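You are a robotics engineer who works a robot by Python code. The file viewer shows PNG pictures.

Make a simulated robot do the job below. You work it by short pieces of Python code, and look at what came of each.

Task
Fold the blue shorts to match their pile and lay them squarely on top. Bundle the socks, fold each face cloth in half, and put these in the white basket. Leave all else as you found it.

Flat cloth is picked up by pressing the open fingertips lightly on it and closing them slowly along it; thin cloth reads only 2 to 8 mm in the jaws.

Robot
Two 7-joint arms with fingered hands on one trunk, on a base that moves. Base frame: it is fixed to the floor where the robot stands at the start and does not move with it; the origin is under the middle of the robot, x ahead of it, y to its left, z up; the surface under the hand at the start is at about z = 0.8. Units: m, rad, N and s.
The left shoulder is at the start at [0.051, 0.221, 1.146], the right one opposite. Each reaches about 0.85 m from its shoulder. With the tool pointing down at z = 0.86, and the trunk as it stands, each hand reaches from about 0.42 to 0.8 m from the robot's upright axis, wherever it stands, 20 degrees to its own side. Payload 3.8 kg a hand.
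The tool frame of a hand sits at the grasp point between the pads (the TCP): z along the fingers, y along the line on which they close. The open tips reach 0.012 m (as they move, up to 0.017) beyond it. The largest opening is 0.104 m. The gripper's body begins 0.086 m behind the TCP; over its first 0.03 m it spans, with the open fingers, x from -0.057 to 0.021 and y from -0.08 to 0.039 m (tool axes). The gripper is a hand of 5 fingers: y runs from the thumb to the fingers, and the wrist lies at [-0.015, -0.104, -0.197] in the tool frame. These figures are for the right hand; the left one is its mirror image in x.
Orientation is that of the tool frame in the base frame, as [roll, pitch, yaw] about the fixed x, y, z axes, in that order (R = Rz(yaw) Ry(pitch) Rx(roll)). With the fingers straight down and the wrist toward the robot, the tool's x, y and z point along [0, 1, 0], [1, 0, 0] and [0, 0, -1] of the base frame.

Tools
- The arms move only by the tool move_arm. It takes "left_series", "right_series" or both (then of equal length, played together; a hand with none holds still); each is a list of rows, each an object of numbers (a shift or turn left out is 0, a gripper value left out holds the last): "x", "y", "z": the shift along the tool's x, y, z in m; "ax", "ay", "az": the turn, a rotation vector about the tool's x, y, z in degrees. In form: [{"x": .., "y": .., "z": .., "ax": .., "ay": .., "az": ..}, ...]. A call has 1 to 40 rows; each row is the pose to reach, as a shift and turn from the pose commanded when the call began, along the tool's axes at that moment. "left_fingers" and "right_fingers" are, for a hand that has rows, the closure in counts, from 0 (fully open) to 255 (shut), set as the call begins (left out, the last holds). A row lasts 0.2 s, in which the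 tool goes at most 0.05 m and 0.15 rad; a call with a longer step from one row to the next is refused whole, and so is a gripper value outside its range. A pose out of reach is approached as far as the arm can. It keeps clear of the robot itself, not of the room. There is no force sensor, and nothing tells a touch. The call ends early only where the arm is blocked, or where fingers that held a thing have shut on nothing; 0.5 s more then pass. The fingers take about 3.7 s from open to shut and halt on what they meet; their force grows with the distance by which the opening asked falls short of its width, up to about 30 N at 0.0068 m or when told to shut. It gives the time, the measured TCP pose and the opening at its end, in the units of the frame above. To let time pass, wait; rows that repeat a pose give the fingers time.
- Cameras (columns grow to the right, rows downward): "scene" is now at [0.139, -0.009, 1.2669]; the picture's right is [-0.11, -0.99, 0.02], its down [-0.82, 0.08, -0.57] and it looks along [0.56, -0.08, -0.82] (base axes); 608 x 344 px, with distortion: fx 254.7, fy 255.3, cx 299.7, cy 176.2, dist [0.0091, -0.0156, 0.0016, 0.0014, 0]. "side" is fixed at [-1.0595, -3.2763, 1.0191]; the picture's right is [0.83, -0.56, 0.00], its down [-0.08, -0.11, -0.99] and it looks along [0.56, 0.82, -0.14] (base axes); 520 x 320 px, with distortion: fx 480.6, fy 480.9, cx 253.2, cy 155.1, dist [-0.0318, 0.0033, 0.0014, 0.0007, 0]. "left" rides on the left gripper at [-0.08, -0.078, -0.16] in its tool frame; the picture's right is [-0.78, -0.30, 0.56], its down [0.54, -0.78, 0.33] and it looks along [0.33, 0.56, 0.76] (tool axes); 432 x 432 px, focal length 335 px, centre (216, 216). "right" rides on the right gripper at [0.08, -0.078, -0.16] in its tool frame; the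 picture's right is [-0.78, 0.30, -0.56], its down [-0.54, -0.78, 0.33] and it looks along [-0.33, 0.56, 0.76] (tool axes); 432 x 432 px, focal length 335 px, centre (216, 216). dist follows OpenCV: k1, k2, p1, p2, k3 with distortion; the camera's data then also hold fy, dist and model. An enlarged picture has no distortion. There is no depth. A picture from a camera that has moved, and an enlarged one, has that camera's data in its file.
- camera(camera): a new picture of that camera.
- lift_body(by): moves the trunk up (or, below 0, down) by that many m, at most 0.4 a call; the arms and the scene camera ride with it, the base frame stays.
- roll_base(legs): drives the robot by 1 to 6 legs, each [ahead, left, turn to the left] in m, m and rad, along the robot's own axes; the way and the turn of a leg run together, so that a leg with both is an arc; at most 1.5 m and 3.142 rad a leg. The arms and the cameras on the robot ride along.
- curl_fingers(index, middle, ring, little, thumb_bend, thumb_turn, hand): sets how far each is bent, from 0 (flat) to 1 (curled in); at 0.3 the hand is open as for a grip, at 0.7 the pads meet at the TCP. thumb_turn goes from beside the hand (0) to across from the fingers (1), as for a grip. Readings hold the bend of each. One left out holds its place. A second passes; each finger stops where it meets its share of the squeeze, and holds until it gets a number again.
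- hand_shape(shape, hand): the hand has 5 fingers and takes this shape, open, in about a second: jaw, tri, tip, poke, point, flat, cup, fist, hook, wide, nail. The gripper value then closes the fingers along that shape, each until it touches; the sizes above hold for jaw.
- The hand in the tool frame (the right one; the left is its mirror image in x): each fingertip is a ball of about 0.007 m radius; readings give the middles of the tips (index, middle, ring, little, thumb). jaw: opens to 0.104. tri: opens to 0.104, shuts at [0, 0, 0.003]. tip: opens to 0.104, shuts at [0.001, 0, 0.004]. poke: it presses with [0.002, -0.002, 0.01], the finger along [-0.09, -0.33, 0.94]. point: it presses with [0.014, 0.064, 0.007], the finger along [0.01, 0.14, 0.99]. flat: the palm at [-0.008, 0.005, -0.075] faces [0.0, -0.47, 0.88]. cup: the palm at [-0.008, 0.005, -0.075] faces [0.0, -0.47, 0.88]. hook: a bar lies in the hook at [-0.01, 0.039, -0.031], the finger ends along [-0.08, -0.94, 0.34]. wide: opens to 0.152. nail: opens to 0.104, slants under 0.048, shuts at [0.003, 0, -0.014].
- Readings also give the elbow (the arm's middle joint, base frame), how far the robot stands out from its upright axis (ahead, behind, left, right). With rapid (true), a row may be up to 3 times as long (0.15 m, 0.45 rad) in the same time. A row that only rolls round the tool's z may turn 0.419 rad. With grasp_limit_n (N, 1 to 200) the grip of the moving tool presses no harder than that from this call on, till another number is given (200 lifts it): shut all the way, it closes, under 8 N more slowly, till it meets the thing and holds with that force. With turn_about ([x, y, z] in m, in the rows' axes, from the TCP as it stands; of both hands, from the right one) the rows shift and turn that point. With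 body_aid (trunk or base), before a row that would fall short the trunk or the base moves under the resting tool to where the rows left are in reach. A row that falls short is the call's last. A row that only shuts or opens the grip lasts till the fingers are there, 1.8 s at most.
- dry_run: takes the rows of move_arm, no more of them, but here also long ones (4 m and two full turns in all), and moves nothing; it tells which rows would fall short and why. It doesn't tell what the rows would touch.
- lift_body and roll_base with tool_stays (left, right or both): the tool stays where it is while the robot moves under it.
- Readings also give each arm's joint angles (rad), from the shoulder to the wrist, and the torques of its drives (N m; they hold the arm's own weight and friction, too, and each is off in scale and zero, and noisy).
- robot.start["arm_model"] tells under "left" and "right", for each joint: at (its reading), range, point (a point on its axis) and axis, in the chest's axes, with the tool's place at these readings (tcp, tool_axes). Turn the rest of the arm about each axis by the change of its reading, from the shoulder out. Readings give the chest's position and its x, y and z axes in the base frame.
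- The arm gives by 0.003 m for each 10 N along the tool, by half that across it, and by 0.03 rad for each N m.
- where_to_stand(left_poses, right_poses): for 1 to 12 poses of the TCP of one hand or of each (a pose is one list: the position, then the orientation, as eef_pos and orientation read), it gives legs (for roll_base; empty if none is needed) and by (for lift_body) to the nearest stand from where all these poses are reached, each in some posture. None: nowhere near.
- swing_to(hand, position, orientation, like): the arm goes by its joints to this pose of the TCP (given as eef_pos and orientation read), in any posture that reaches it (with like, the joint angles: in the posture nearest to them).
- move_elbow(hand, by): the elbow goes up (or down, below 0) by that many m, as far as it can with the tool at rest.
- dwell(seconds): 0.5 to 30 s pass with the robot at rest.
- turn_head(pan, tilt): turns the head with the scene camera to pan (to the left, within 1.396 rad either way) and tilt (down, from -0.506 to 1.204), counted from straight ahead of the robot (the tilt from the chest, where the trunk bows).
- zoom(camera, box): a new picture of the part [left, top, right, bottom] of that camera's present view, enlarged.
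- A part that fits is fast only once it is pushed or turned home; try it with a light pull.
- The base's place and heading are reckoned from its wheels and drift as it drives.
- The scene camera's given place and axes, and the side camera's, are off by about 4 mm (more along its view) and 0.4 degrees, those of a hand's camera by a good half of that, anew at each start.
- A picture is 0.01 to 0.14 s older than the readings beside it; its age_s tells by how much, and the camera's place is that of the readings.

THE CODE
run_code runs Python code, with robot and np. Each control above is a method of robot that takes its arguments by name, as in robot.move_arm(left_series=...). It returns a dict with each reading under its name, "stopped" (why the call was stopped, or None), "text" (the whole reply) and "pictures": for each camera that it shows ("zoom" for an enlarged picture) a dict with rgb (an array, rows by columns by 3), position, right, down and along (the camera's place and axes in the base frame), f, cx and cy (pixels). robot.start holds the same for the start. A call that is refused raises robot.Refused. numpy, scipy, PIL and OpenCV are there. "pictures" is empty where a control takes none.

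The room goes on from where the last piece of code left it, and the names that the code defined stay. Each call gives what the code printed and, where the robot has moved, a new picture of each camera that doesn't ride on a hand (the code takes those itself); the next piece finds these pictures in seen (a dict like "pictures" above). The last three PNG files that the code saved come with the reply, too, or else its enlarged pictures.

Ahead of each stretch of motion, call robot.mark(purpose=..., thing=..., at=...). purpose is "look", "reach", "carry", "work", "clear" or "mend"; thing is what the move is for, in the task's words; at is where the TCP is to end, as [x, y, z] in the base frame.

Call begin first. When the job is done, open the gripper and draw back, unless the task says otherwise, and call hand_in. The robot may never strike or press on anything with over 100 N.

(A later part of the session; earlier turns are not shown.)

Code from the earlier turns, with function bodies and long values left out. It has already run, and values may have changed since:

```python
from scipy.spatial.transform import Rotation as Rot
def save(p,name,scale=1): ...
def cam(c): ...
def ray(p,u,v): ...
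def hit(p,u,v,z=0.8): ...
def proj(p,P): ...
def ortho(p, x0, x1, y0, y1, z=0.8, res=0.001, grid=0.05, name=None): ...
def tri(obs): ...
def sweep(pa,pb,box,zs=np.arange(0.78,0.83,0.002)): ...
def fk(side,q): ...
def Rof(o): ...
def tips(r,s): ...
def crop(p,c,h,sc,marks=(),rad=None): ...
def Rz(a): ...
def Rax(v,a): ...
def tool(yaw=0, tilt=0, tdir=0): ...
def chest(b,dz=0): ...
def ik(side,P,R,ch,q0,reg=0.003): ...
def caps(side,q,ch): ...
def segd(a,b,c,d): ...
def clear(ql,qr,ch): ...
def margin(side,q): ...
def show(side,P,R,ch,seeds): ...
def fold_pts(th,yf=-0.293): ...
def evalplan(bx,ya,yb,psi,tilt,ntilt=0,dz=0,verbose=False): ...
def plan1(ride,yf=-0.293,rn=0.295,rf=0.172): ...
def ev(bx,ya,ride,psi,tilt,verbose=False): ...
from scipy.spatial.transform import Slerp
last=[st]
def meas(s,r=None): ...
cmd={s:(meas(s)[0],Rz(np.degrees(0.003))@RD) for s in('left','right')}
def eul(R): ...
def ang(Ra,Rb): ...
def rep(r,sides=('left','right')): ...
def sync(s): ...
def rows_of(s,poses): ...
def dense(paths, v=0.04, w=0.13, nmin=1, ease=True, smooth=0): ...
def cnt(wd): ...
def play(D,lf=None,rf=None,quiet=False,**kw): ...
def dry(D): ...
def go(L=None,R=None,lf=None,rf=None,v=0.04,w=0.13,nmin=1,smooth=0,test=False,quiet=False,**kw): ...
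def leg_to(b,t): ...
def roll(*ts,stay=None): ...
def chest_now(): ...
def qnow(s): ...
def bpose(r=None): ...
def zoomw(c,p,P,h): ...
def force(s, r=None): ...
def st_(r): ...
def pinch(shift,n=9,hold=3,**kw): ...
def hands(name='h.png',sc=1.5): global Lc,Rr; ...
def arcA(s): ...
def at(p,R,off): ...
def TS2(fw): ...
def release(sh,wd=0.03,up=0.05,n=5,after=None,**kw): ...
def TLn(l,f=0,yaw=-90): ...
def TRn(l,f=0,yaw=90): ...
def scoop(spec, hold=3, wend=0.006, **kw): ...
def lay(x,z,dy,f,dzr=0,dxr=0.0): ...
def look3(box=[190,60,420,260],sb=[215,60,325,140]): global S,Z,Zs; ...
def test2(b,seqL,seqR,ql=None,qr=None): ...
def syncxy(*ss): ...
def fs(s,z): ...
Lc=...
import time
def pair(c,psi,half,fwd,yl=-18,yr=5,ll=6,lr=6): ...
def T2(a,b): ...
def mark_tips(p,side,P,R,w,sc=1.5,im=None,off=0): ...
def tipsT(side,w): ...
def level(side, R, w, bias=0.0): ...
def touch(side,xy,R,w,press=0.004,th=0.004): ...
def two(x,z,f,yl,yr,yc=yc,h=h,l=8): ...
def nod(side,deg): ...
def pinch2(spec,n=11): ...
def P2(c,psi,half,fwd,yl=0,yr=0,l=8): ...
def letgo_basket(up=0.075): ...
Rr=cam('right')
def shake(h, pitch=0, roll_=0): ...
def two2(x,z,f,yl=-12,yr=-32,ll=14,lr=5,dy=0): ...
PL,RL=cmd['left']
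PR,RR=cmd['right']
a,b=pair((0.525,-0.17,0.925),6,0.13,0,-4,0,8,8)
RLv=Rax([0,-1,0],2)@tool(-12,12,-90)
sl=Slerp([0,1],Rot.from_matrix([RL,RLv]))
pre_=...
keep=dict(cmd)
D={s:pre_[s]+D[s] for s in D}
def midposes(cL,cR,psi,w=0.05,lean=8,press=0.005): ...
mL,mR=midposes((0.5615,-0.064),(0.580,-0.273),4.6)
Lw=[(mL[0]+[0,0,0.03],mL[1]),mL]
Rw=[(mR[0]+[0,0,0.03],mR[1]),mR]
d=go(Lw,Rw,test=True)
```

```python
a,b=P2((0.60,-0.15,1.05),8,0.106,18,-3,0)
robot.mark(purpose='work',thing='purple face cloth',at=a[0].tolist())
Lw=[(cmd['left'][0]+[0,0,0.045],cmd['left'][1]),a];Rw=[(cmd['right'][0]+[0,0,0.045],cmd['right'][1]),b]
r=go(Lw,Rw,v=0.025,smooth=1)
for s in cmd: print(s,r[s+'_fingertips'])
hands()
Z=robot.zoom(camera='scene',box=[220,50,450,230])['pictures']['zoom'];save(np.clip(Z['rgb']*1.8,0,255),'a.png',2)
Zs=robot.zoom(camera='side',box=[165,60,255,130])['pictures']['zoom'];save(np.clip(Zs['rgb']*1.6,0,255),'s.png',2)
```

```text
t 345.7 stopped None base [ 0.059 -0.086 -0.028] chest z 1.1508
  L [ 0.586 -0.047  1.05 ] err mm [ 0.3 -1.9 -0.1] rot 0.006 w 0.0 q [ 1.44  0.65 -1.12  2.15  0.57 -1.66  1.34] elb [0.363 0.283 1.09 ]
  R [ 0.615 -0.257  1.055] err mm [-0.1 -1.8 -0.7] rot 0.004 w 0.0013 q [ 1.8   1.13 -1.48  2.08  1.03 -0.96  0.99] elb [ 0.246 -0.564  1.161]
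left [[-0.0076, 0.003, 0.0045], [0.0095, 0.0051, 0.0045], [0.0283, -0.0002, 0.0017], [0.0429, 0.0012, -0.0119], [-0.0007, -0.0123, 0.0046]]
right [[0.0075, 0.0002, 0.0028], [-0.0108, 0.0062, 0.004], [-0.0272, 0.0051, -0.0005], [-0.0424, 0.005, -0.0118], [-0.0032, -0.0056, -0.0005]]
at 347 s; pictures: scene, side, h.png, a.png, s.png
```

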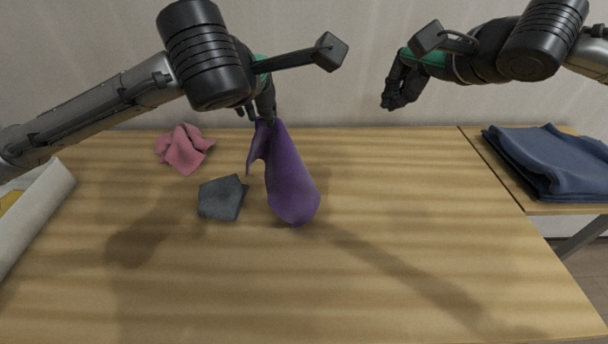

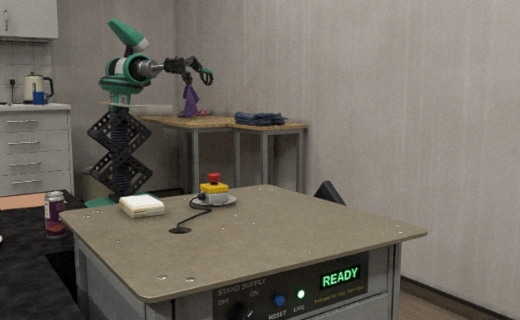

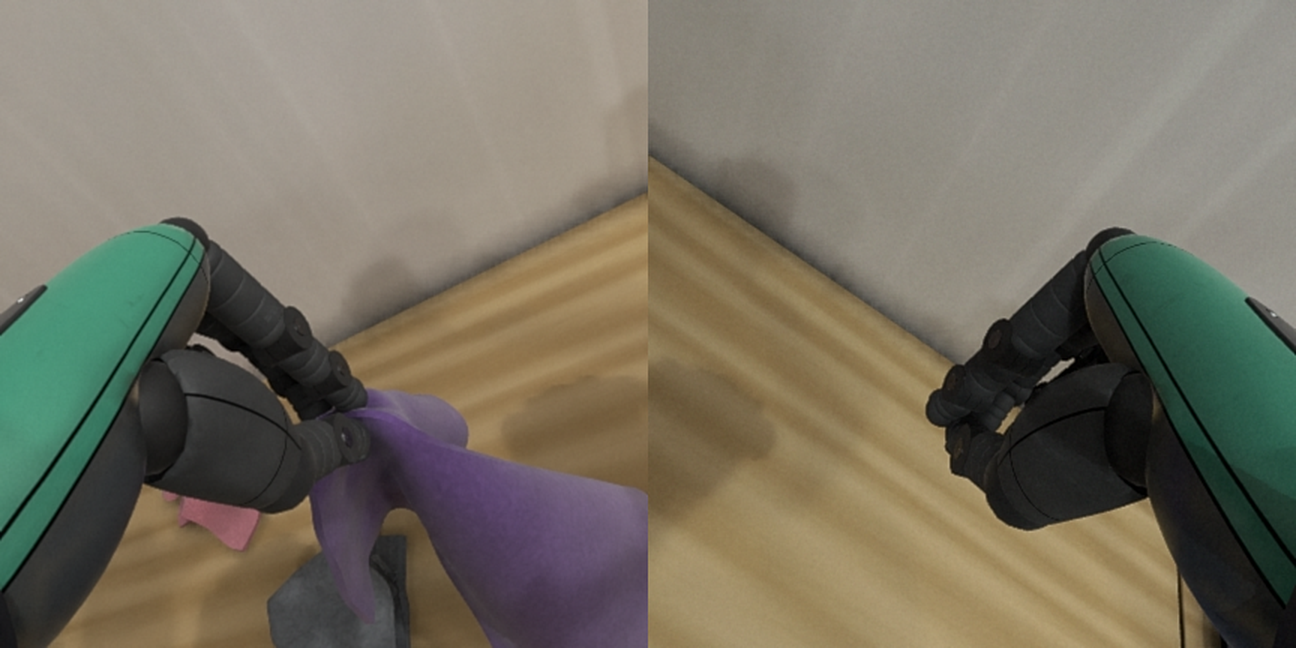

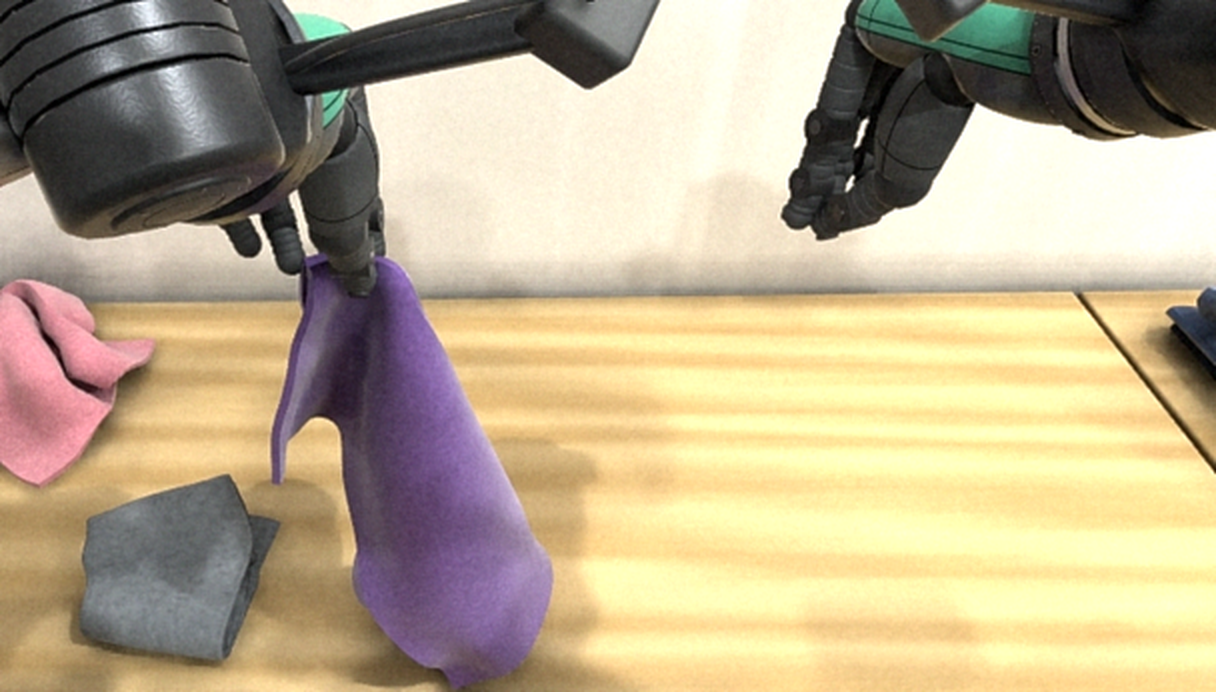

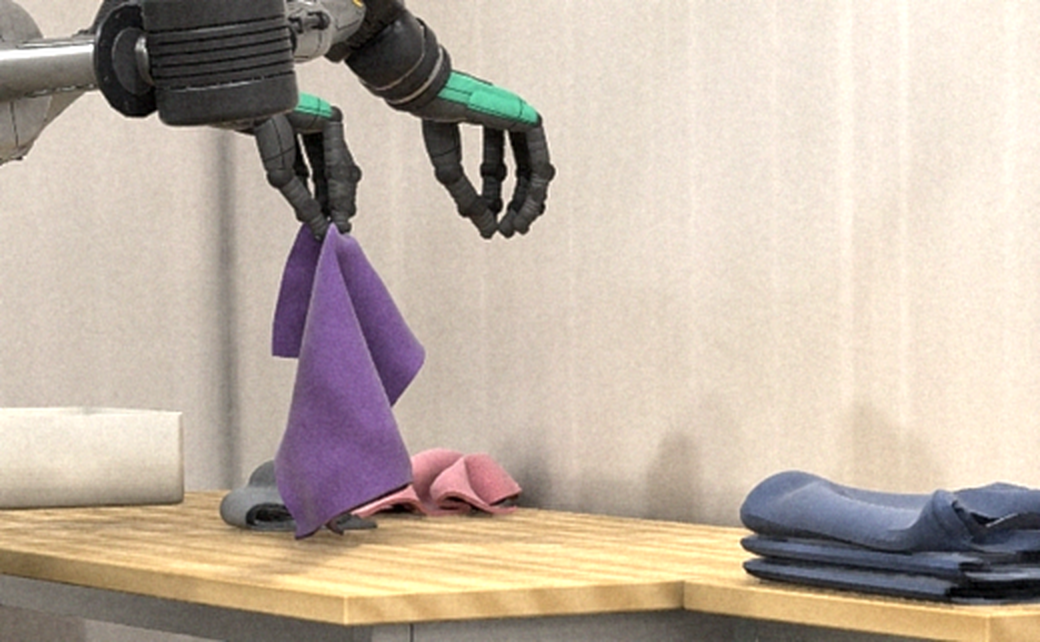

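```python
Zc=robot.zoom(camera='scene',box=[240,110,350,240])['pictures']['zoom'];save(np.clip(Zc['rgb']*1.8,0,255),'b.png',2.2)
Zs=robot.zoom(camera='side',box=[148,73,235,126])['pictures']['zoom'];save(np.clip(Zs['rgb']*2.0,0,255),'a.png',2.5)
Zl=robot.zoom(camera='left',box=[190,240,432,432])['pictures']['zoom'];save(np.clip(Zl['rgb']*1.8,0,255),'c.png',2)
```

```text
at 349 s; pictures: b.png, a.png, c.png
```

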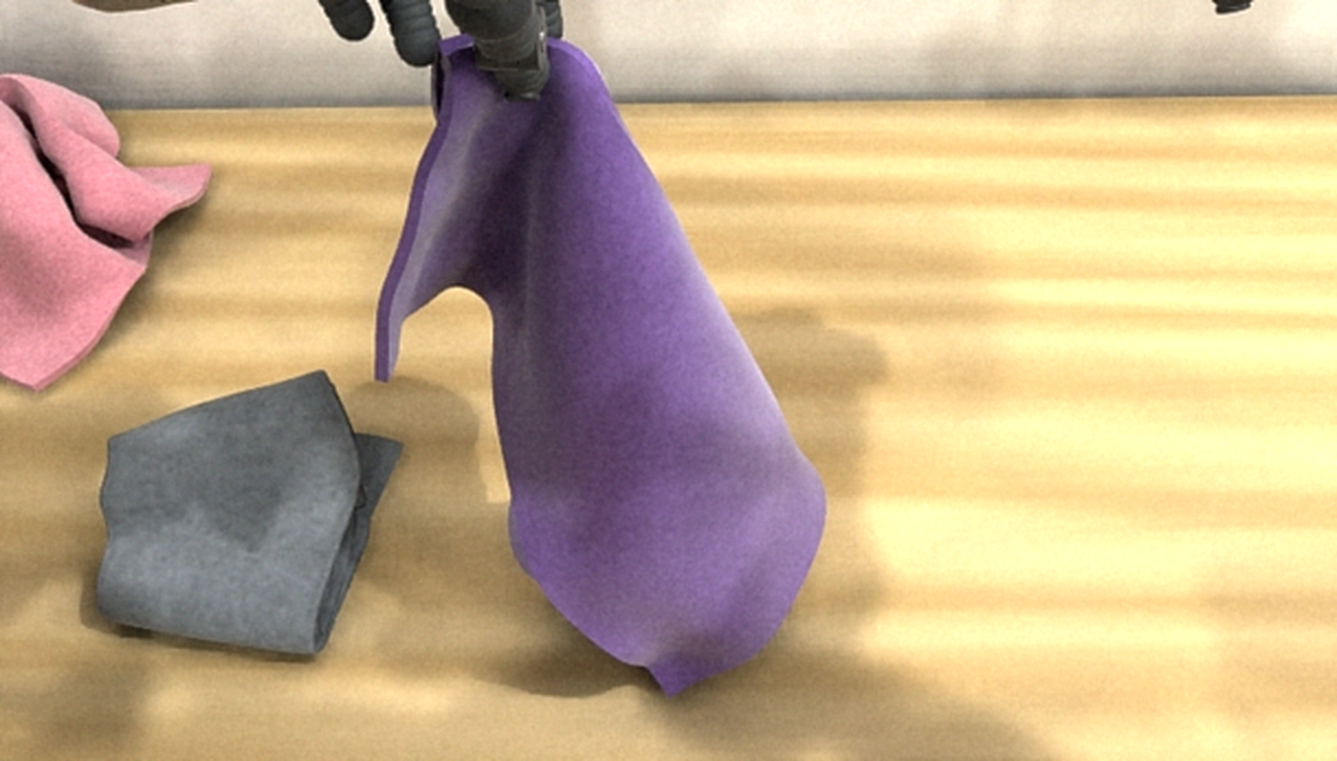

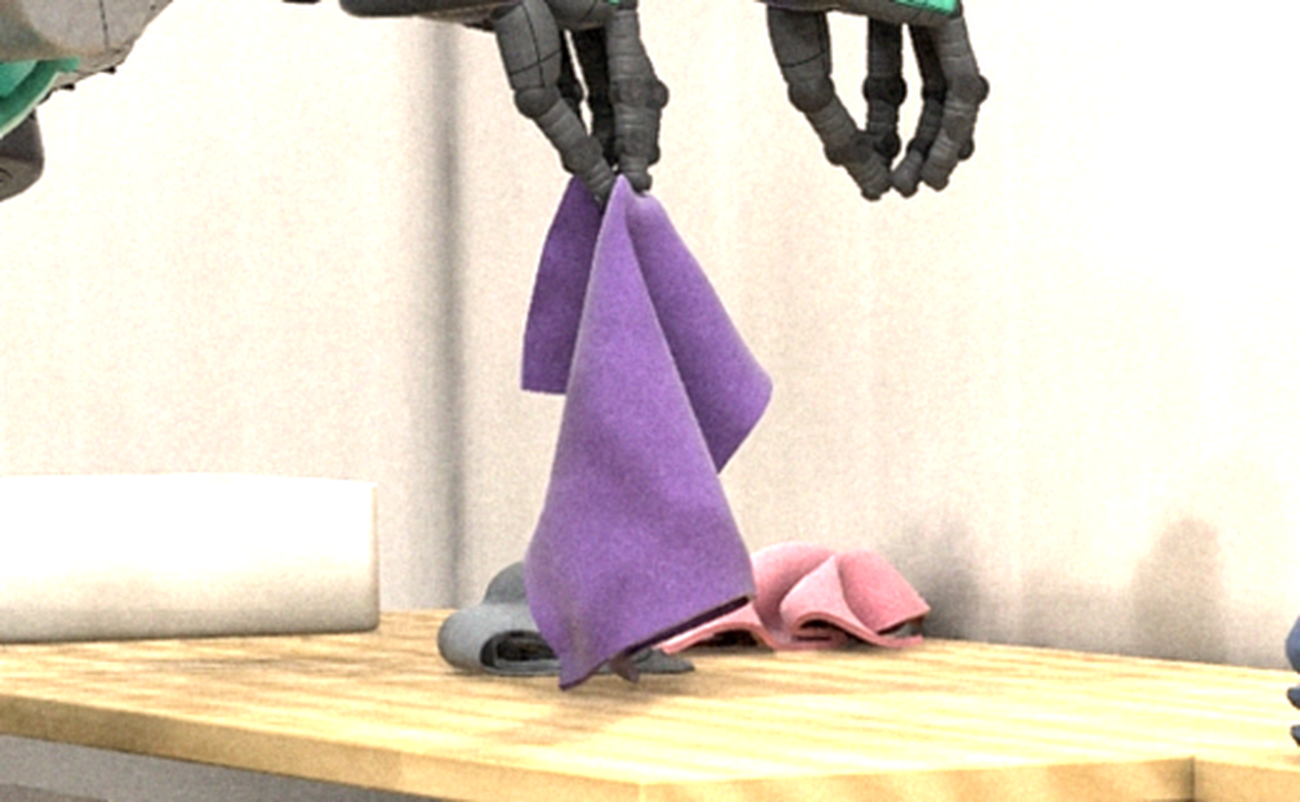

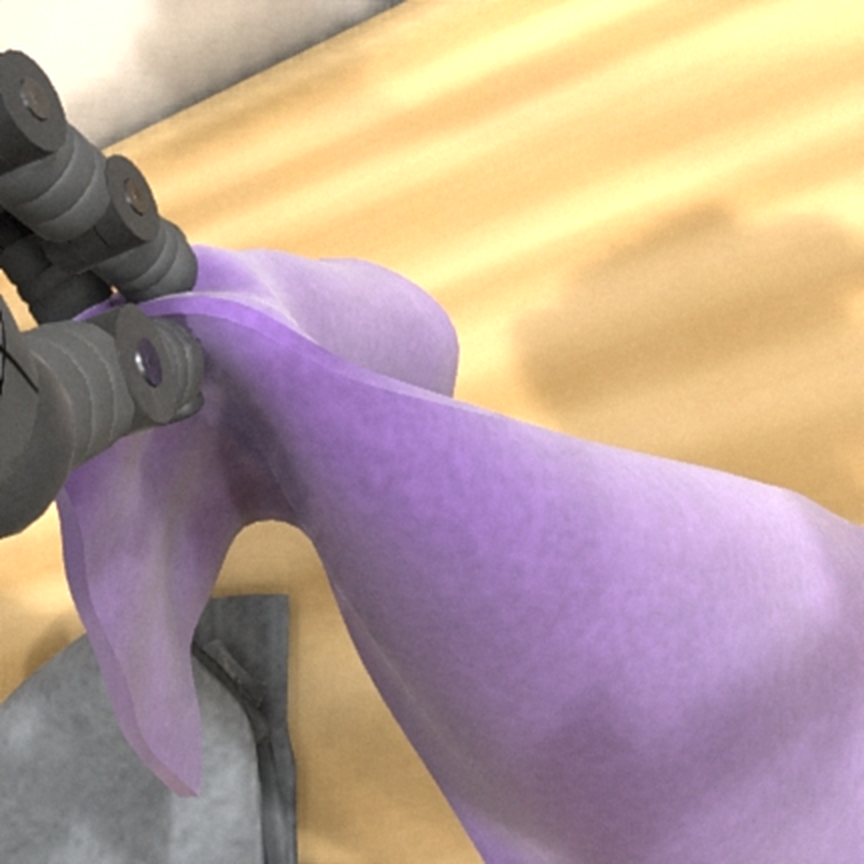

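```python
def epi(pa,ua,pb,us):
    # best match of a point in picture a on a polyline in picture b
    best=None
    us=np.array(us,float)
    for i in range(len(us)-1):
        for t in np.linspace(0,1,25):
            u=us[i]*(1-t)+us[i+1]*t;P,e=tri([(pa,*ua),(pb,*u)])
            if best is None or e[0]<best[1]: best=(P,e[0],u)
    return best
sc=lambda *a:np.array(a)/2.2; sd=lambda *a:np.array(a)/2.5
print('pinch',tri([(Zc,*sc(520,98)),(Zs,*sd(598,203))]),tips(last[0],'left')[4])
print('C1',tri([(Zc,*sc(672,695)),(Zs,*sd(562,688))]))
outline=[sc(672,695),sc(730,670),sc(770,640),sc(800,585),sc(820,540),sc(826,500),sc(818,470),sc(790,440),sc(740,330)]
E=[]
for u in [(750,598),(700,620),(650,645),(605,662),(562,688)]:
    b_=epi(Zs,sd(*u),Zc,outline);E.append(b_[0]);print(u,b_[0],round(b_[1],4),b_[2]*2.2)
print('edge length',sum(np.linalg.norm(E[i+1]-E[i]) for i in range(len(E)-1)),'from pinch',[np.linalg.norm(e-cmd['left'][0]).round(3) for e in E])
print('C2',hit(Zs,*sd(632,682),0.802),hit(Zs,*sd(562,688),0.802))
print('NL',tri([(Zc,*sc(382,380)),(Zs,*sd(522,388))]))
```

```text
pinch (array([ 0.56 , -0.05 ,  1.041]), [np.float64(0.0002485908434844106), np.float64(0.0002485908434844235)]) [ 0.575 -0.049  1.042]
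C1 (array([ 0.517, -0.088,  0.805]), [np.float64(0.0005662259454399215), np.float64(0.0005662259454399357)])
(750, 598) [ 0.591 -0.145  0.849] 0.0 [813.333 465.   ]
(700, 620) [ 0.563 -0.146  0.839] 0.0001 [820.25  538.333]
(650, 645) [ 0.542 -0.133  0.827] 0.0 [790.    603.333]
(605, 662) [ 0.525 -0.118  0.819] 0.0001 [750. 655.]
(562, 688) [ 0.517 -0.088  0.805] 0.0006 [672. 695.]
edge length 0.11486205773957686 from pinch [np.float64(0.224), np.float64(0.235), np.float64(0.244), np.float64(0.25), np.float64(0.258)]
C2 [ 0.588 -0.022  0.802] [ 0.537 -0.047  0.802]
NL (array([0.541, 0.   , 0.95 ]), [np.float64(3.9284140692998686e-05), np.float64(3.9284140692825044e-05)])
at 349 s; pictures: none, as the robot has not moved
```

```python
def shakeR(h,pitch=0,roll_=0):
    return Rz(h)@Rax([0,1,0],pitch)@Rax([1,0,0],roll_)@np.array([[0,0,1],[0,-1,0],[1,0,0]],float)
print(np.linalg.det(shakeR(0)))
Lt=(np.array([0.63,-0.07,1.17]),Rz(-42)@cmd['left'][1])
Rt=(np.array([0.63,-0.27,0.99]),shakeR(100,18))
test2(np.r_[bpose()[:2],np.degrees(bpose()[2])],[Lt,Lt],[Rt,(np.array([0.60,-0.12,0.96]),shakeR(115,15))],np.array(last[0]['left_joint angles']),np.array(last[0]['right_joint angles']))
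d=go([Lt],[Rt],test=True)
if 'every row is in reach' in d['text']:
    robot.mark(purpose='mend',thing='purple face cloth',at=Rt[0].tolist())
    r=go([Lt],[Rt],rf=cnt(0.045),v=0.02,w=0.11)
    print(r['left_fingertips'])
    hands()
```

```text
1.0
   [ 0.059 -0.086 -1.593] L [ 1.6   0.63 -0.91  1.71  1.29 -1.23  0.4 ] 0.0 R [ 1.22  1.08 -1.22  1.47  2.67 -0.74 -0.08] 0.0 [0.229 0.228]
   [ 0.059 -0.086 -1.593] L [ 1.6   0.63 -0.91  1.71  1.29 -1.23  0.4 ] 0.0 R [ 1.22  0.78 -1.28  1.43  2.63 -0.75 -0.11] 0.0 [0.168 0.228]
10 rows: every row is in reach
left fingertips at the last pose, as now bent (base frame): [[0.629, -0.08, 1.168], [0.642, -0.068, 1.166], [0.648, -0.05, 1.165], [0.656, -0.036, 1.176], [0.621, -0.067, 1.162]]
right fingertips at the last pose, as now bent (base frame): [[0.631, -0.265, 0.994], [0.636, -0.271, 0.978], [0.642, -0.277, 0.964], [0.639, -0.295, 0.952], [0.624, -0.272, 0.987]]
t 351.9 stopped None base [ 0.058 -0.085 -0.028] chest z 1.1517
  L [ 0.63  -0.071  1.17 ] err mm [ 0.3 -1.4 -0.3] rot 0.007 w 0.0 q [ 1.58  0.62 -0.88  1.7   1.28 -1.25  0.4 ] elb [0.371 0.277 1.131]
  R [ 0.63  -0.271  0.989] err mm [-0.3 -1.3 -1. ] rot 0.003 w 0.0436 q [ 1.13  1.06 -1.09  1.47  2.58 -0.76 -0.03] elb [ 0.241 -0.555  1.067]
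[[-0.0065, 0.0034, 0.0041], [0.0097, 0.005, 0.0035], [0.0283, -0.0002, 0.0017], [0.0429, 0.0012, -0.0119], [-0.0022, -0.0126, 0.0038]]
at 352 s; pictures: scene, side, h.png
```

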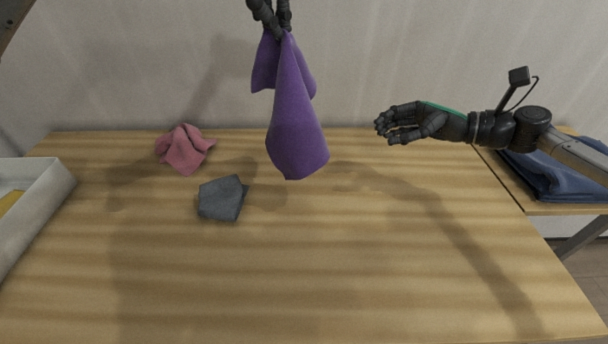

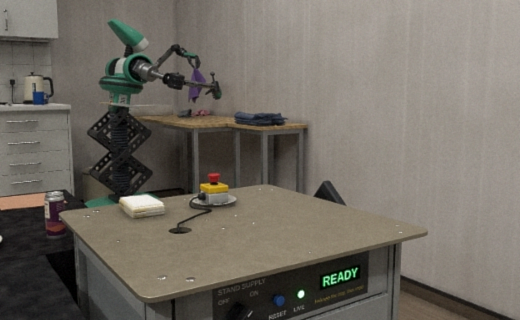

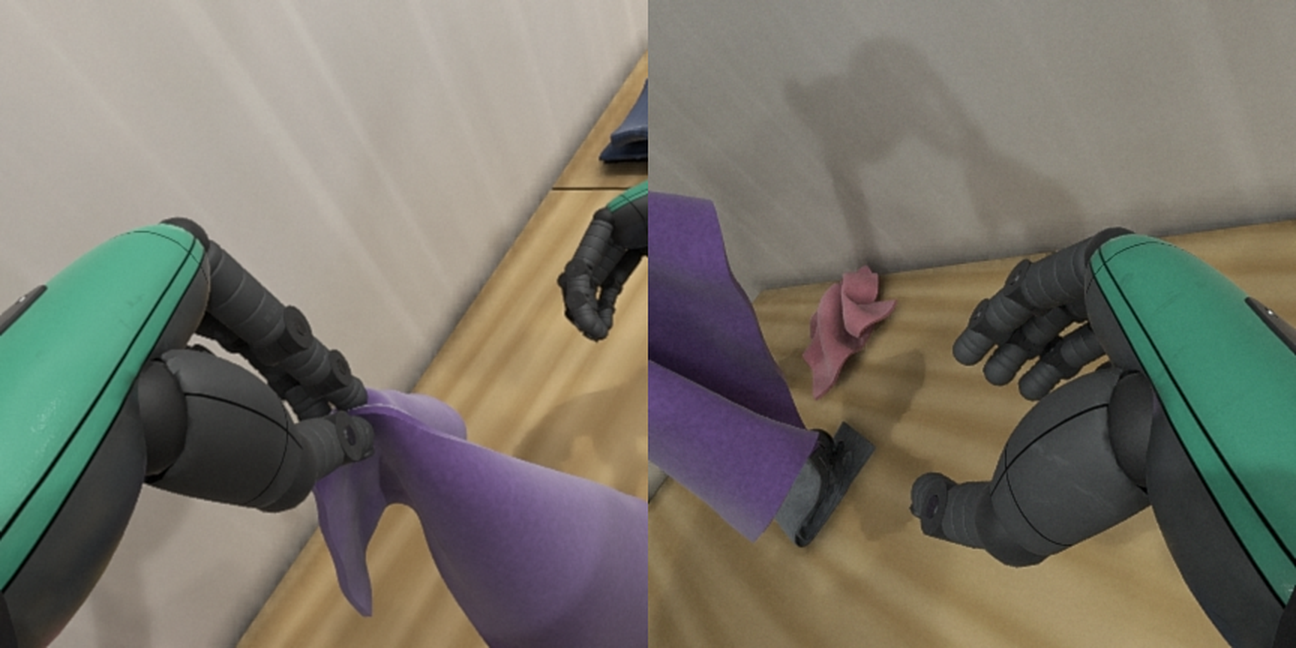

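```python
time.sleep(2.0)
Zc=robot.zoom(camera='scene',box=[245,100,355,195])['pictures']['zoom'];save(np.clip(Zc['rgb']*1.8,0,255),'b.png',2.0)
Zs=robot.zoom(camera='side',box=[155,62,242,115])['pictures']['zoom'];save(np.clip(Zs['rgb']*2.0,0,255),'a.png',2.5)
Zr=robot.zoom(camera='right',box=[0,200,180,380])['pictures']['zoom'];save(np.clip(Zr['rgb']*2.0,0,255),'c.png',2)
```

```text
at 354 s; pictures: b.png, a.png, c.png
```

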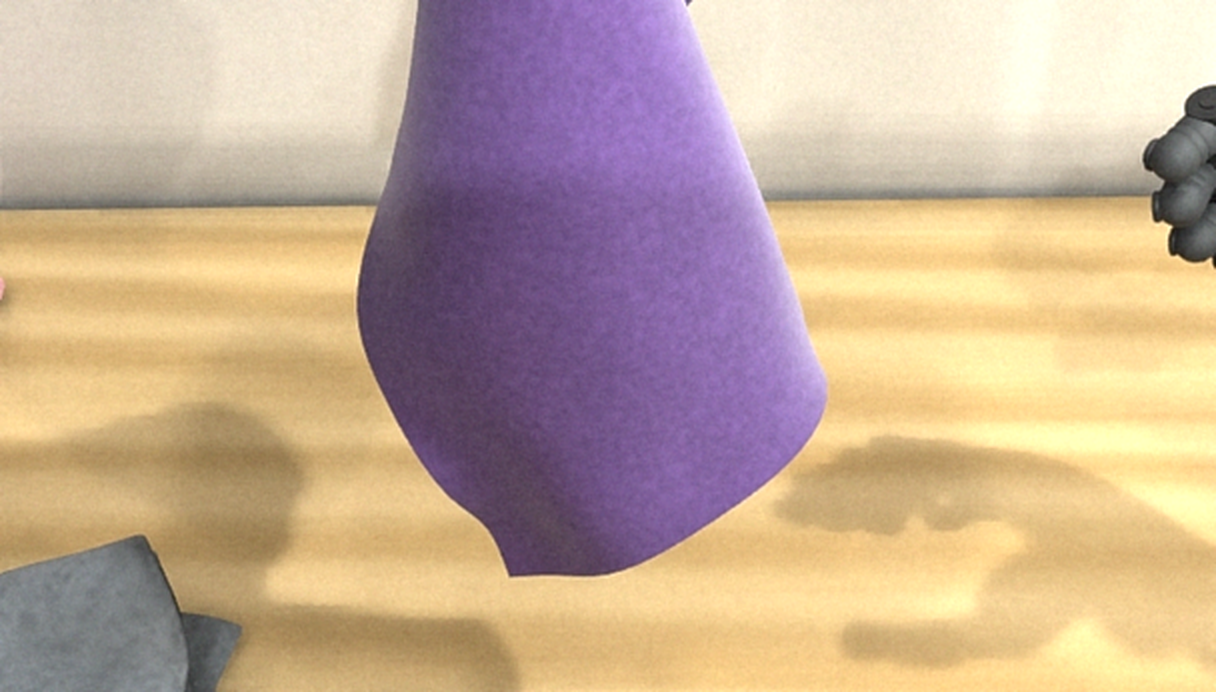

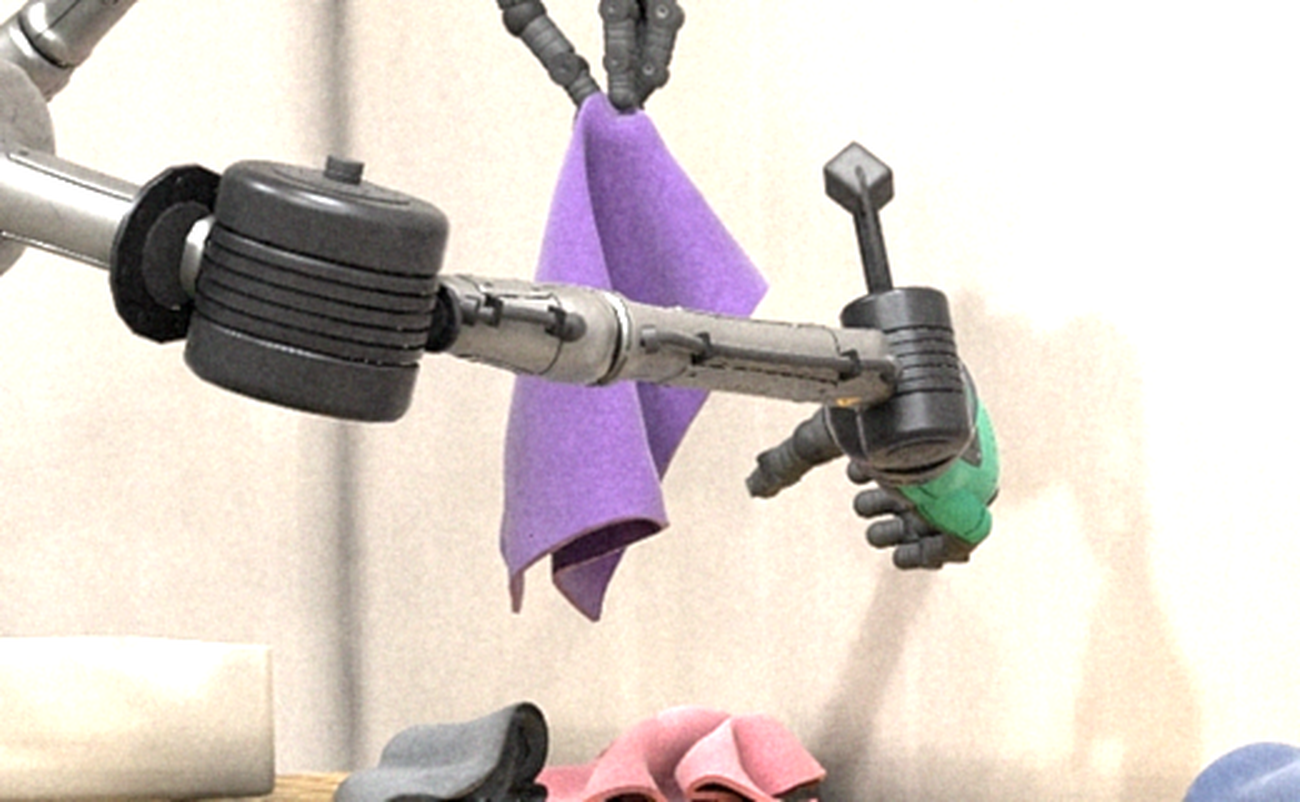

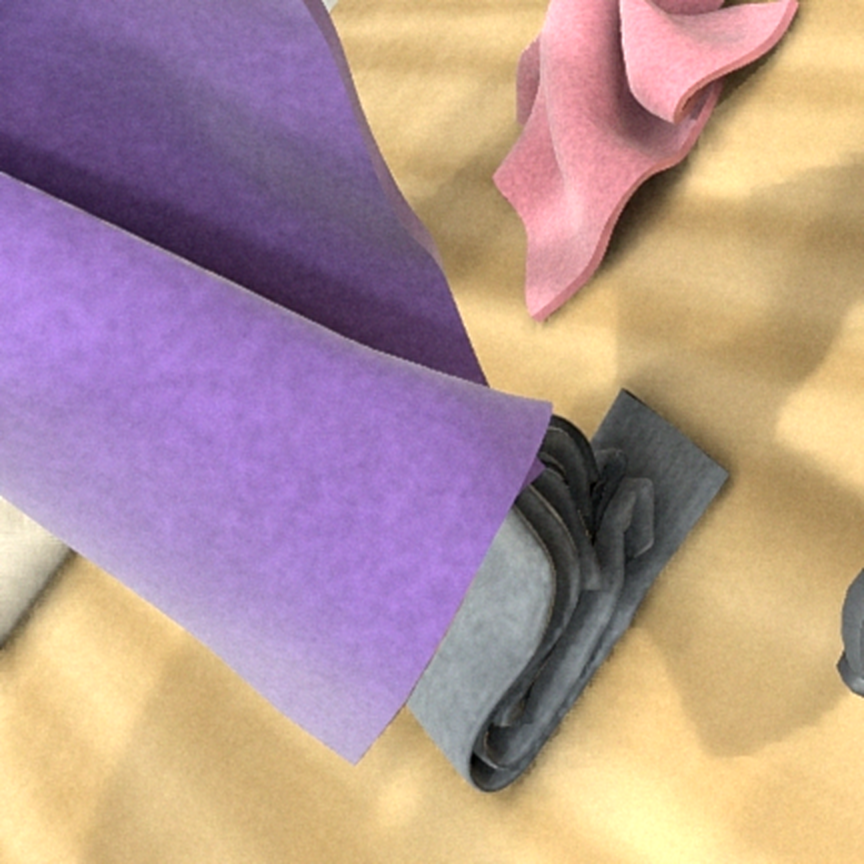

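```python
sc=lambda *a:np.array(a)/2.0; sd=lambda *a:np.array(a)/2.5; rr=lambda *a:np.array(a)/2.0
tp=tips(last[0],'right');print('right thumb',tp[4],'side proj',proj(Zs,tp[[4,0]])*2.5,'scene proj',proj(Zc,tp[[0,1]])*2)
print('F',tri([(Zr,*rr(551,402)),(Zs,*sd(665,523))]))
print('C1',tri([(Zc,*sc(510,577)),(Zs,*sd(516,612))]))
print('C2',tri([(Zr,*rr(543,465)),(Zs,*sd(597,620))]))
outline=[sc(510,577),sc(605,575),sc(660,555),sc(720,520),sc(780,472),sc(815,432),sc(828,390),sc(820,360),sc(790,280)]
outR=[rr(551,402),rr(535,460),rr(500,530),rr(455,620),rr(410,700),rr(356,764)]
E=[]
for u in [(665,523),(640,516),(600,524),(560,543),(530,562),(513,580),(516,612)]:
    b_=epi(Zs,sd(*u),Zc,outline);c_=epi(Zs,sd(*u),Zr,outR);E.append(b_[0]);print(u,b_[0],round(b_[1],4),(b_[2]*2).round(),'| R',c_[0],round(c_[1],4),(c_[2]*2).round())
print('edge length',sum(np.linalg.norm(E[i+1]-E[i]) for i in range(len(E)-1)),'from pinch',[np.linalg.norm(e-cmd['left'][0]).round(3) for e in E])
print('ridge',[epi(Zr,rr(*u),Zs,[sd(665,523),sd(655,470),sd(635,390),sd(610,290),sd(588,180)])[:2] for u in [(370,348),(200,268),(0,172)]])
```

```text
right thumb [ 0.6   -0.273  0.988] side proj [[784.294 478.665]
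 [878.967 467.002]] scene proj [[1169.126  128.638]
 [1174.388  171.916]]
F (array([ 0.617, -0.128,  0.962]), [np.float64(0.004643801268710837), np.float64(0.004643801268710348)])
C1 (array([ 0.558, -0.073,  0.921]), [np.float64(0.0007013717438990359), np.float64(0.0007013717438992285)])
C2 (array([ 0.617, -0.053,  0.914]), [np.float64(0.003998685175462695), np.float64(0.003998685175462626)])
(665, 523) [ 0.598 -0.156  0.965] 0.0001 [815. 347.] | R [ 0.603 -0.147  0.965] 0.0001 [520. 489.]
(640, 516) [ 0.584 -0.156  0.969] 0.0 [822. 369.] | R [ 0.584 -0.157  0.969] 0.0 [468. 594.]
(600, 524) [ 0.564 -0.153  0.965] 0.0001 [816. 430.] | R [ 0.565 -0.152  0.965] 0.0 [403. 708.]
(560, 543) [ 0.551 -0.137  0.956] 0.0001 [755. 492.] | R [ 0.553 -0.132  0.956] 0.0001 [356. 764.]
(530, 562) [ 0.543 -0.119  0.947] 0.0 [685. 540.] | R [ 0.55  -0.109  0.945] 0.0023 [356. 764.]
(513, 580) [ 0.542 -0.102  0.938] 0.0001 [621. 569.] | R [ 0.549 -0.093  0.936] 0.0023 [356. 764.]
(516, 612) [ 0.556 -0.077  0.921] 0.0 [526. 577.] | R [ 0.558 -0.074  0.921] 0.0001 [390. 724.]
edge length 0.13103276782363238 from pinch [np.float64(0.224), np.float64(0.224), np.float64(0.231), np.float64(0.238), np.float64(0.245), np.float64(0.251), np.float64(0.26)]
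ridge [(array([ 0.613, -0.118,  0.991]), np.float64(9.020605263654551e-05)), (array([ 0.609, -0.109,  1.021]), np.float64(0.00030908175426868186)), (array([ 0.607, -0.098,  1.054]), np.float64(0.00035607573935286346))]
at 354 s; pictures: none, as the robot has not moved
```

```python
PL,RL=cmd['left'];Q=Rz(-25)
M=PL+Q@(np.array([0.613,-0.148,0.967])-PL);up=(PL-M)/np.linalg.norm(PL-M);print(M,up)
RG=shakeR(116,20);G=M+0.026*up+RG@[0,0,0.016];print(G)
Lt=(PL,Q@RL);Rt=(G-RG@[0,0,0.055],RG)
d=go([Lt,Lt],[Rt,(G,RG)],test=True)
if 'every row is in reach' in d['text']:
    r=go([Lt],[Rt],v=0.02,w=0.07)
    time.sleep(2.0)
    Zc=robot.zoom(camera='scene',box=[255,100,365,195])['pictures']['zoom'];save(np.clip(Zc['rgb']*1.8,0,255),'b.png',2.0)
    Zs=robot.zoom(camera='side',box=[155,62,242,115])['pictures']['zoom'];save(np.clip(Zs['rgb']*2.0,0,255),'a.png',2.5)
    Zr=robot.zoom(camera='right',box=[40,170,280,410])['pictures']['zoom'];save(np.clip(Zr['rgb']*2.0,0,255),'c.png',2)
```

```text
[ 0.582 -0.134  0.967] [0.222 0.291 0.931]
[ 0.581 -0.112  0.986]
6 rows: every row is in reach
left fingertips at the last pose, as now bent (base frame): [[0.626, -0.079, 1.168], [0.642, -0.073, 1.166], [0.655, -0.06, 1.165], [0.669, -0.05, 1.176], [0.623, -0.064, 1.162]]
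right fingertips at the last pose, as now bent (base frame): [[0.605, -0.095, 0.989], [0.608, -0.101, 0.973], [0.612, -0.109, 0.96], [0.621, -0.123, 0.949], [0.552, -0.124, 0.984]]
t 356.3 stopped None base [ 0.059 -0.086 -0.028] chest z 1.1506
  L [ 0.631 -0.071  1.17 ] err mm [ 0.8 -1.3 -0.4] rot 0.008 w 0.0 q [ 1.55  0.52 -0.78  1.42  1.64 -1.33 -0.2 ] elb [0.384 0.252 1.124]
  R [ 0.603 -0.161  1.004] err mm [-0.1 -1.7 -0.3] rot 0.005 w 0.0436 q [ 1.2   0.83 -1.09  1.46  2.4  -0.9   0.08] elb [ 0.293 -0.512  1.052]
at 357 s; pictures: scene, side, b.png, a.png, c.png
```

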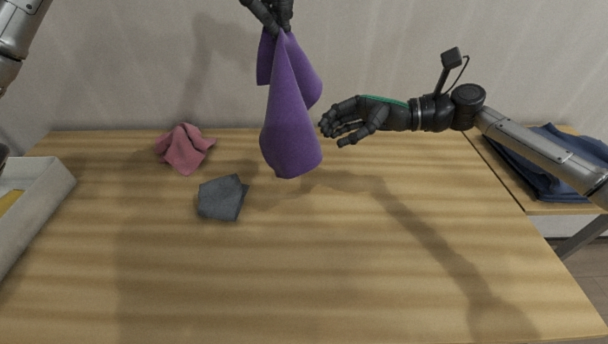

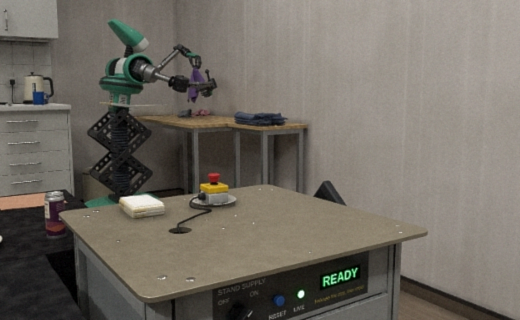

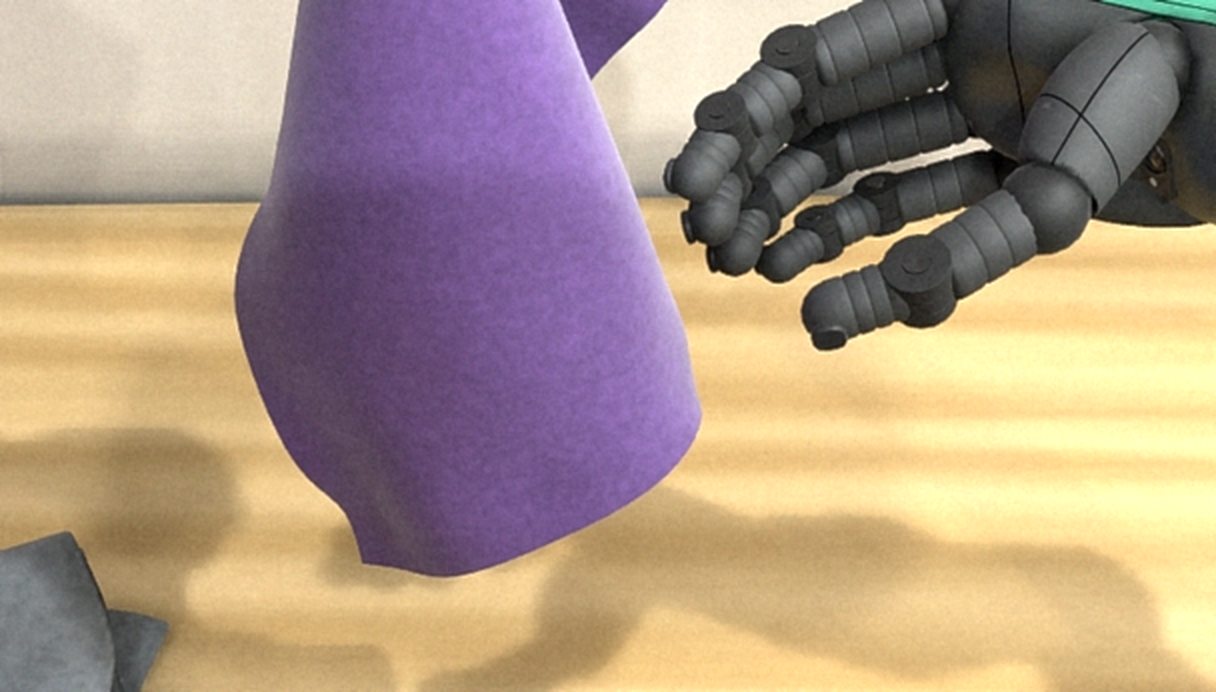

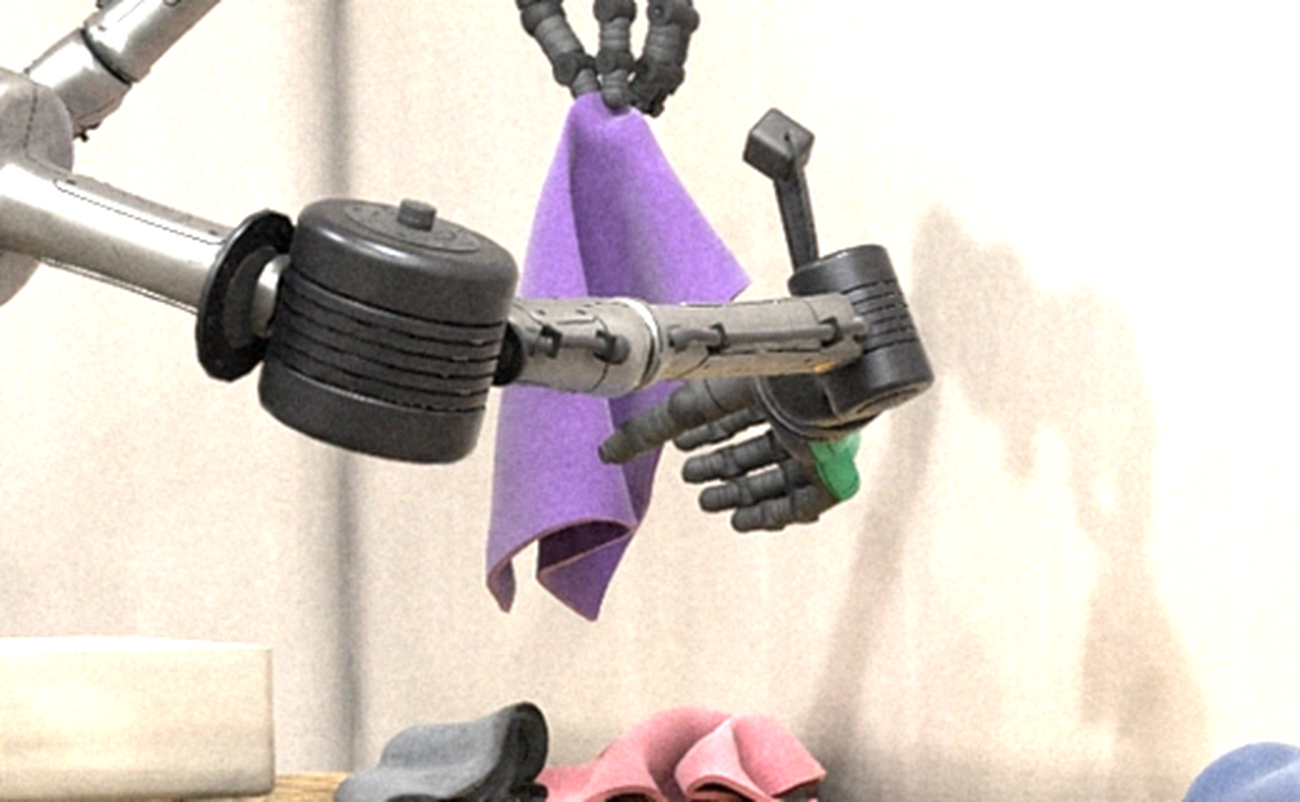

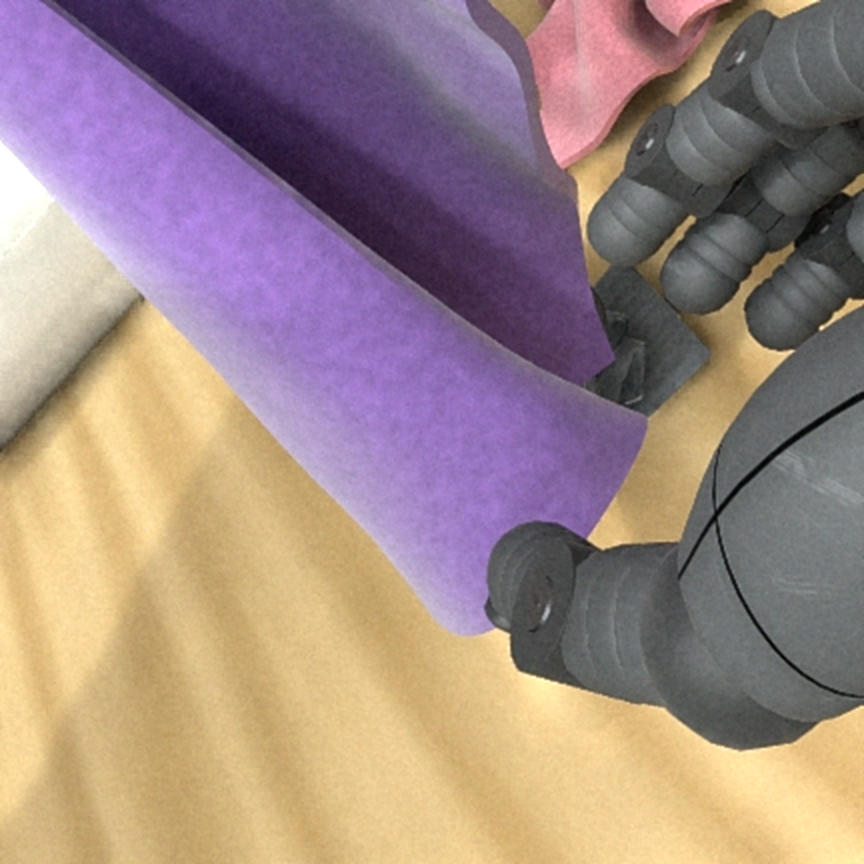

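```python
tp=tips(last[0],'right');PR,RR=meas('right')
bs=np.array([615,449])-proj(Zs,tp[[4]])[0]*2.5;bs2=np.array([697,467])-proj(Zs,tp[[1]])[0]*2.5
bc=np.array([828,312])-proj(Zc,tp[[4]])[0]*2;bc2=np.array([697,175])-proj(Zc,tp[[0]])[0]*2
print(bs,bs2,bc,bc2,proj(Zr,tp[[0,4]])*2)
bs=(bs+bs2)/2;bc=(bc+bc2)/2
sc=lambda *a:(np.array(a)-bc)/2.0; sd=lambda *a:(np.array(a)-bs)/2.5
outline=[sc(362,562),sc(450,576),sc(520,558),sc(600,520),sc(660,482),sc(692,445),sc(702,410),sc(690,360),sc(660,270)]
outR=[rr(647,418),rr(630,470),rr(590,535),rr(530,600),rr(470,636),rr(440,625)]
E=[]
for u in [(635,525),(620,520),(600,519),(560,527),(520,545),(495,566),(487,580),(507,610)]:
    b_=epi(Zs,sd(*u),Zc,outline);c_=epi(Zs,sd(*u),Zr,outR);E.append(b_[0]);print(u,b_[0],round(b_[1],4),'| R',c_[0],round(c_[1],4),(c_[2]*2).round(),'tool',RR.T@(b_[0]-PR))
print('cum',np.cumsum([np.linalg.norm(E[i+1]-E[i]) for i in range(len(E)-1)][::-1]))
F=tri([(Zr,*rr(647,418)),(Zs,*sd(635,527))]);print('F',F,RR.T@(F[0]-PR))
C2=tri([(Zr,*rr(613,360)),(Zs,*sd(595,618))]);print('C2',C2)
print('ridge',[(lambda b:(b[0],RR.T@(b[0]-PR)))(epi(Zr,rr(*u),Zs,[sd(635,525),sd(622,460),sd(607,400),sd(588,298),sd(570,180)])) for u in [(560,378),(470,320),(330,215)]])
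```

```text
[-21.145   2.984] [-18.761   0.688] [ 4.954 32.279] [ 5.821 30.825] [[627.082 221.631]
 [537.123 564.655]]
(635, 525) [ 0.6   -0.141  0.965] 0.0001 | R [ 0.605 -0.132  0.965] 0.0 [644. 427.] tool [-0.031  0.005  0.031]
(620, 520) [ 0.592 -0.141  0.968] 0.0001 | R [ 0.593 -0.139  0.968] 0.0 [620. 486.] tool [-0.027 -0.002  0.033]
(600, 519) [ 0.581 -0.142  0.968] 0.0001 | R [ 0.581 -0.141  0.968] 0.0001 [585. 540.] tool [-0.025 -0.012  0.037]
(560, 527) [ 0.563 -0.134  0.964] 0.0001 | R [ 0.563 -0.133  0.964] 0.0001 [515. 609.] tool [-0.023 -0.025  0.053]
(520, 545) [ 0.552 -0.113  0.955] 0.0 | R [ 0.551 -0.115  0.956] 0.0 [455. 630.] tool [-0.024 -0.026  0.078]
(495, 566) [ 0.549 -0.092  0.945] 0.0001 | R [ 0.546 -0.097  0.945] 0.0007 [440. 625.] tool [-0.027 -0.019  0.101]
(487, 580) [ 0.551 -0.078  0.938] 0.0 | R [ 0.545 -0.09   0.938] 0.0004 [440. 625.] tool [-0.029 -0.01   0.114]
(507, 610) [ 0.568 -0.066  0.923] 0.0 | R [ 0.556 -0.091  0.923] 0.0001 [508. 614.] tool [-0.043  0.01   0.122]
cum [0.026 0.041 0.066 0.091 0.111 0.122 0.13 ]
F (array([ 0.607, -0.13 ,  0.964]), [np.float64(0.0003229282729710852), np.float64(0.00032292827297114357)]) [-0.029  0.016  0.038]
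C2 (array([ 0.62 , -0.059,  0.918]), [np.float64(0.0002781141101584416), np.float64(0.00027811411015834413)])
ridge [(array([ 0.601, -0.13 ,  0.987]), array([-0.006,  0.012,  0.032])), (array([ 0.599, -0.126,  1.009]), array([0.016, 0.011, 0.03 ])), (array([ 0.597, -0.116,  1.038]), array([0.047, 0.014, 0.029]))]
at 357 s; pictures: none, as the robot has not moved
```

```python
RG=shakeR(126,20);G=PR+RR@np.array([-0.001,0.001,0.048])
r=go(None,[(G,RG)],rf=cnt(0.05),v=0.013,w=0.05)
Za=robot.zoom(camera='right',box=[80,170,300,390])['pictures']['zoom'];Zb_=robot.zoom(camera='scene',box=[255,100,365,195])['pictures']['zoom']
r=pinch({'right':[0,0,0]},n=1,hold=9);print(r['right_fingertips'])
Zr=robot.zoom(camera='right',box=[80,170,300,390])['pictures']['zoom'];Zc=robot.zoom(camera='scene',box=[255,100,365,195])['pictures']['zoom']
save(np.clip(np.hstack([Za['rgb'],Zr['rgb']])*2.0,0,255),'c.png',1.5);save(np.clip(np.hstack([Zb_['rgb'],Zc['rgb']])*1.8,0,255),'b.png',1.1)
Zs=robot.zoom(camera='side',box=[155,62,242,115])['pictures']['zoom'];save(np.clip(Zs['rgb']*2.0,0,255),'a.png',2.5)
```

```text
t 358.4 stopped None base [ 0.059 -0.086 -0.028] chest z 1.1517
  R [ 0.584 -0.121  0.986] err mm [-0.3 -1.6 -0.6] rot 0.005 w 0.0488 q [ 1.22  0.7  -1.13  1.35  2.42 -1.02 -0.01] elb [ 0.316 -0.481  1.043]
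    left z 1.1698 dz -0.2 Fz -25.1 w 0.0 tq [17.27, 0.34, 6.69, 2.05, 0.38, 1.08, 0.0] tipz [1.168 1.167 1.163]
    right z 0.9864 dz -0.6 Fz -20.3 w 0.0 tq [15.14, 2.11, 5.38, 3.41, 0.78, 0.06, 0.0] tipz [0.992 0.973 0.985]
[[0.0069, 0.0026, 0.0041], [-0.0117, 0.0057, 0.0062], [-0.027, 0.0002, 0.0011], [-0.0428, 0.0009, -0.0114], [0.0001, -0.0122, 0.0036]]
at 363 s; pictures: scene, side, c.png, b.png, a.png
```

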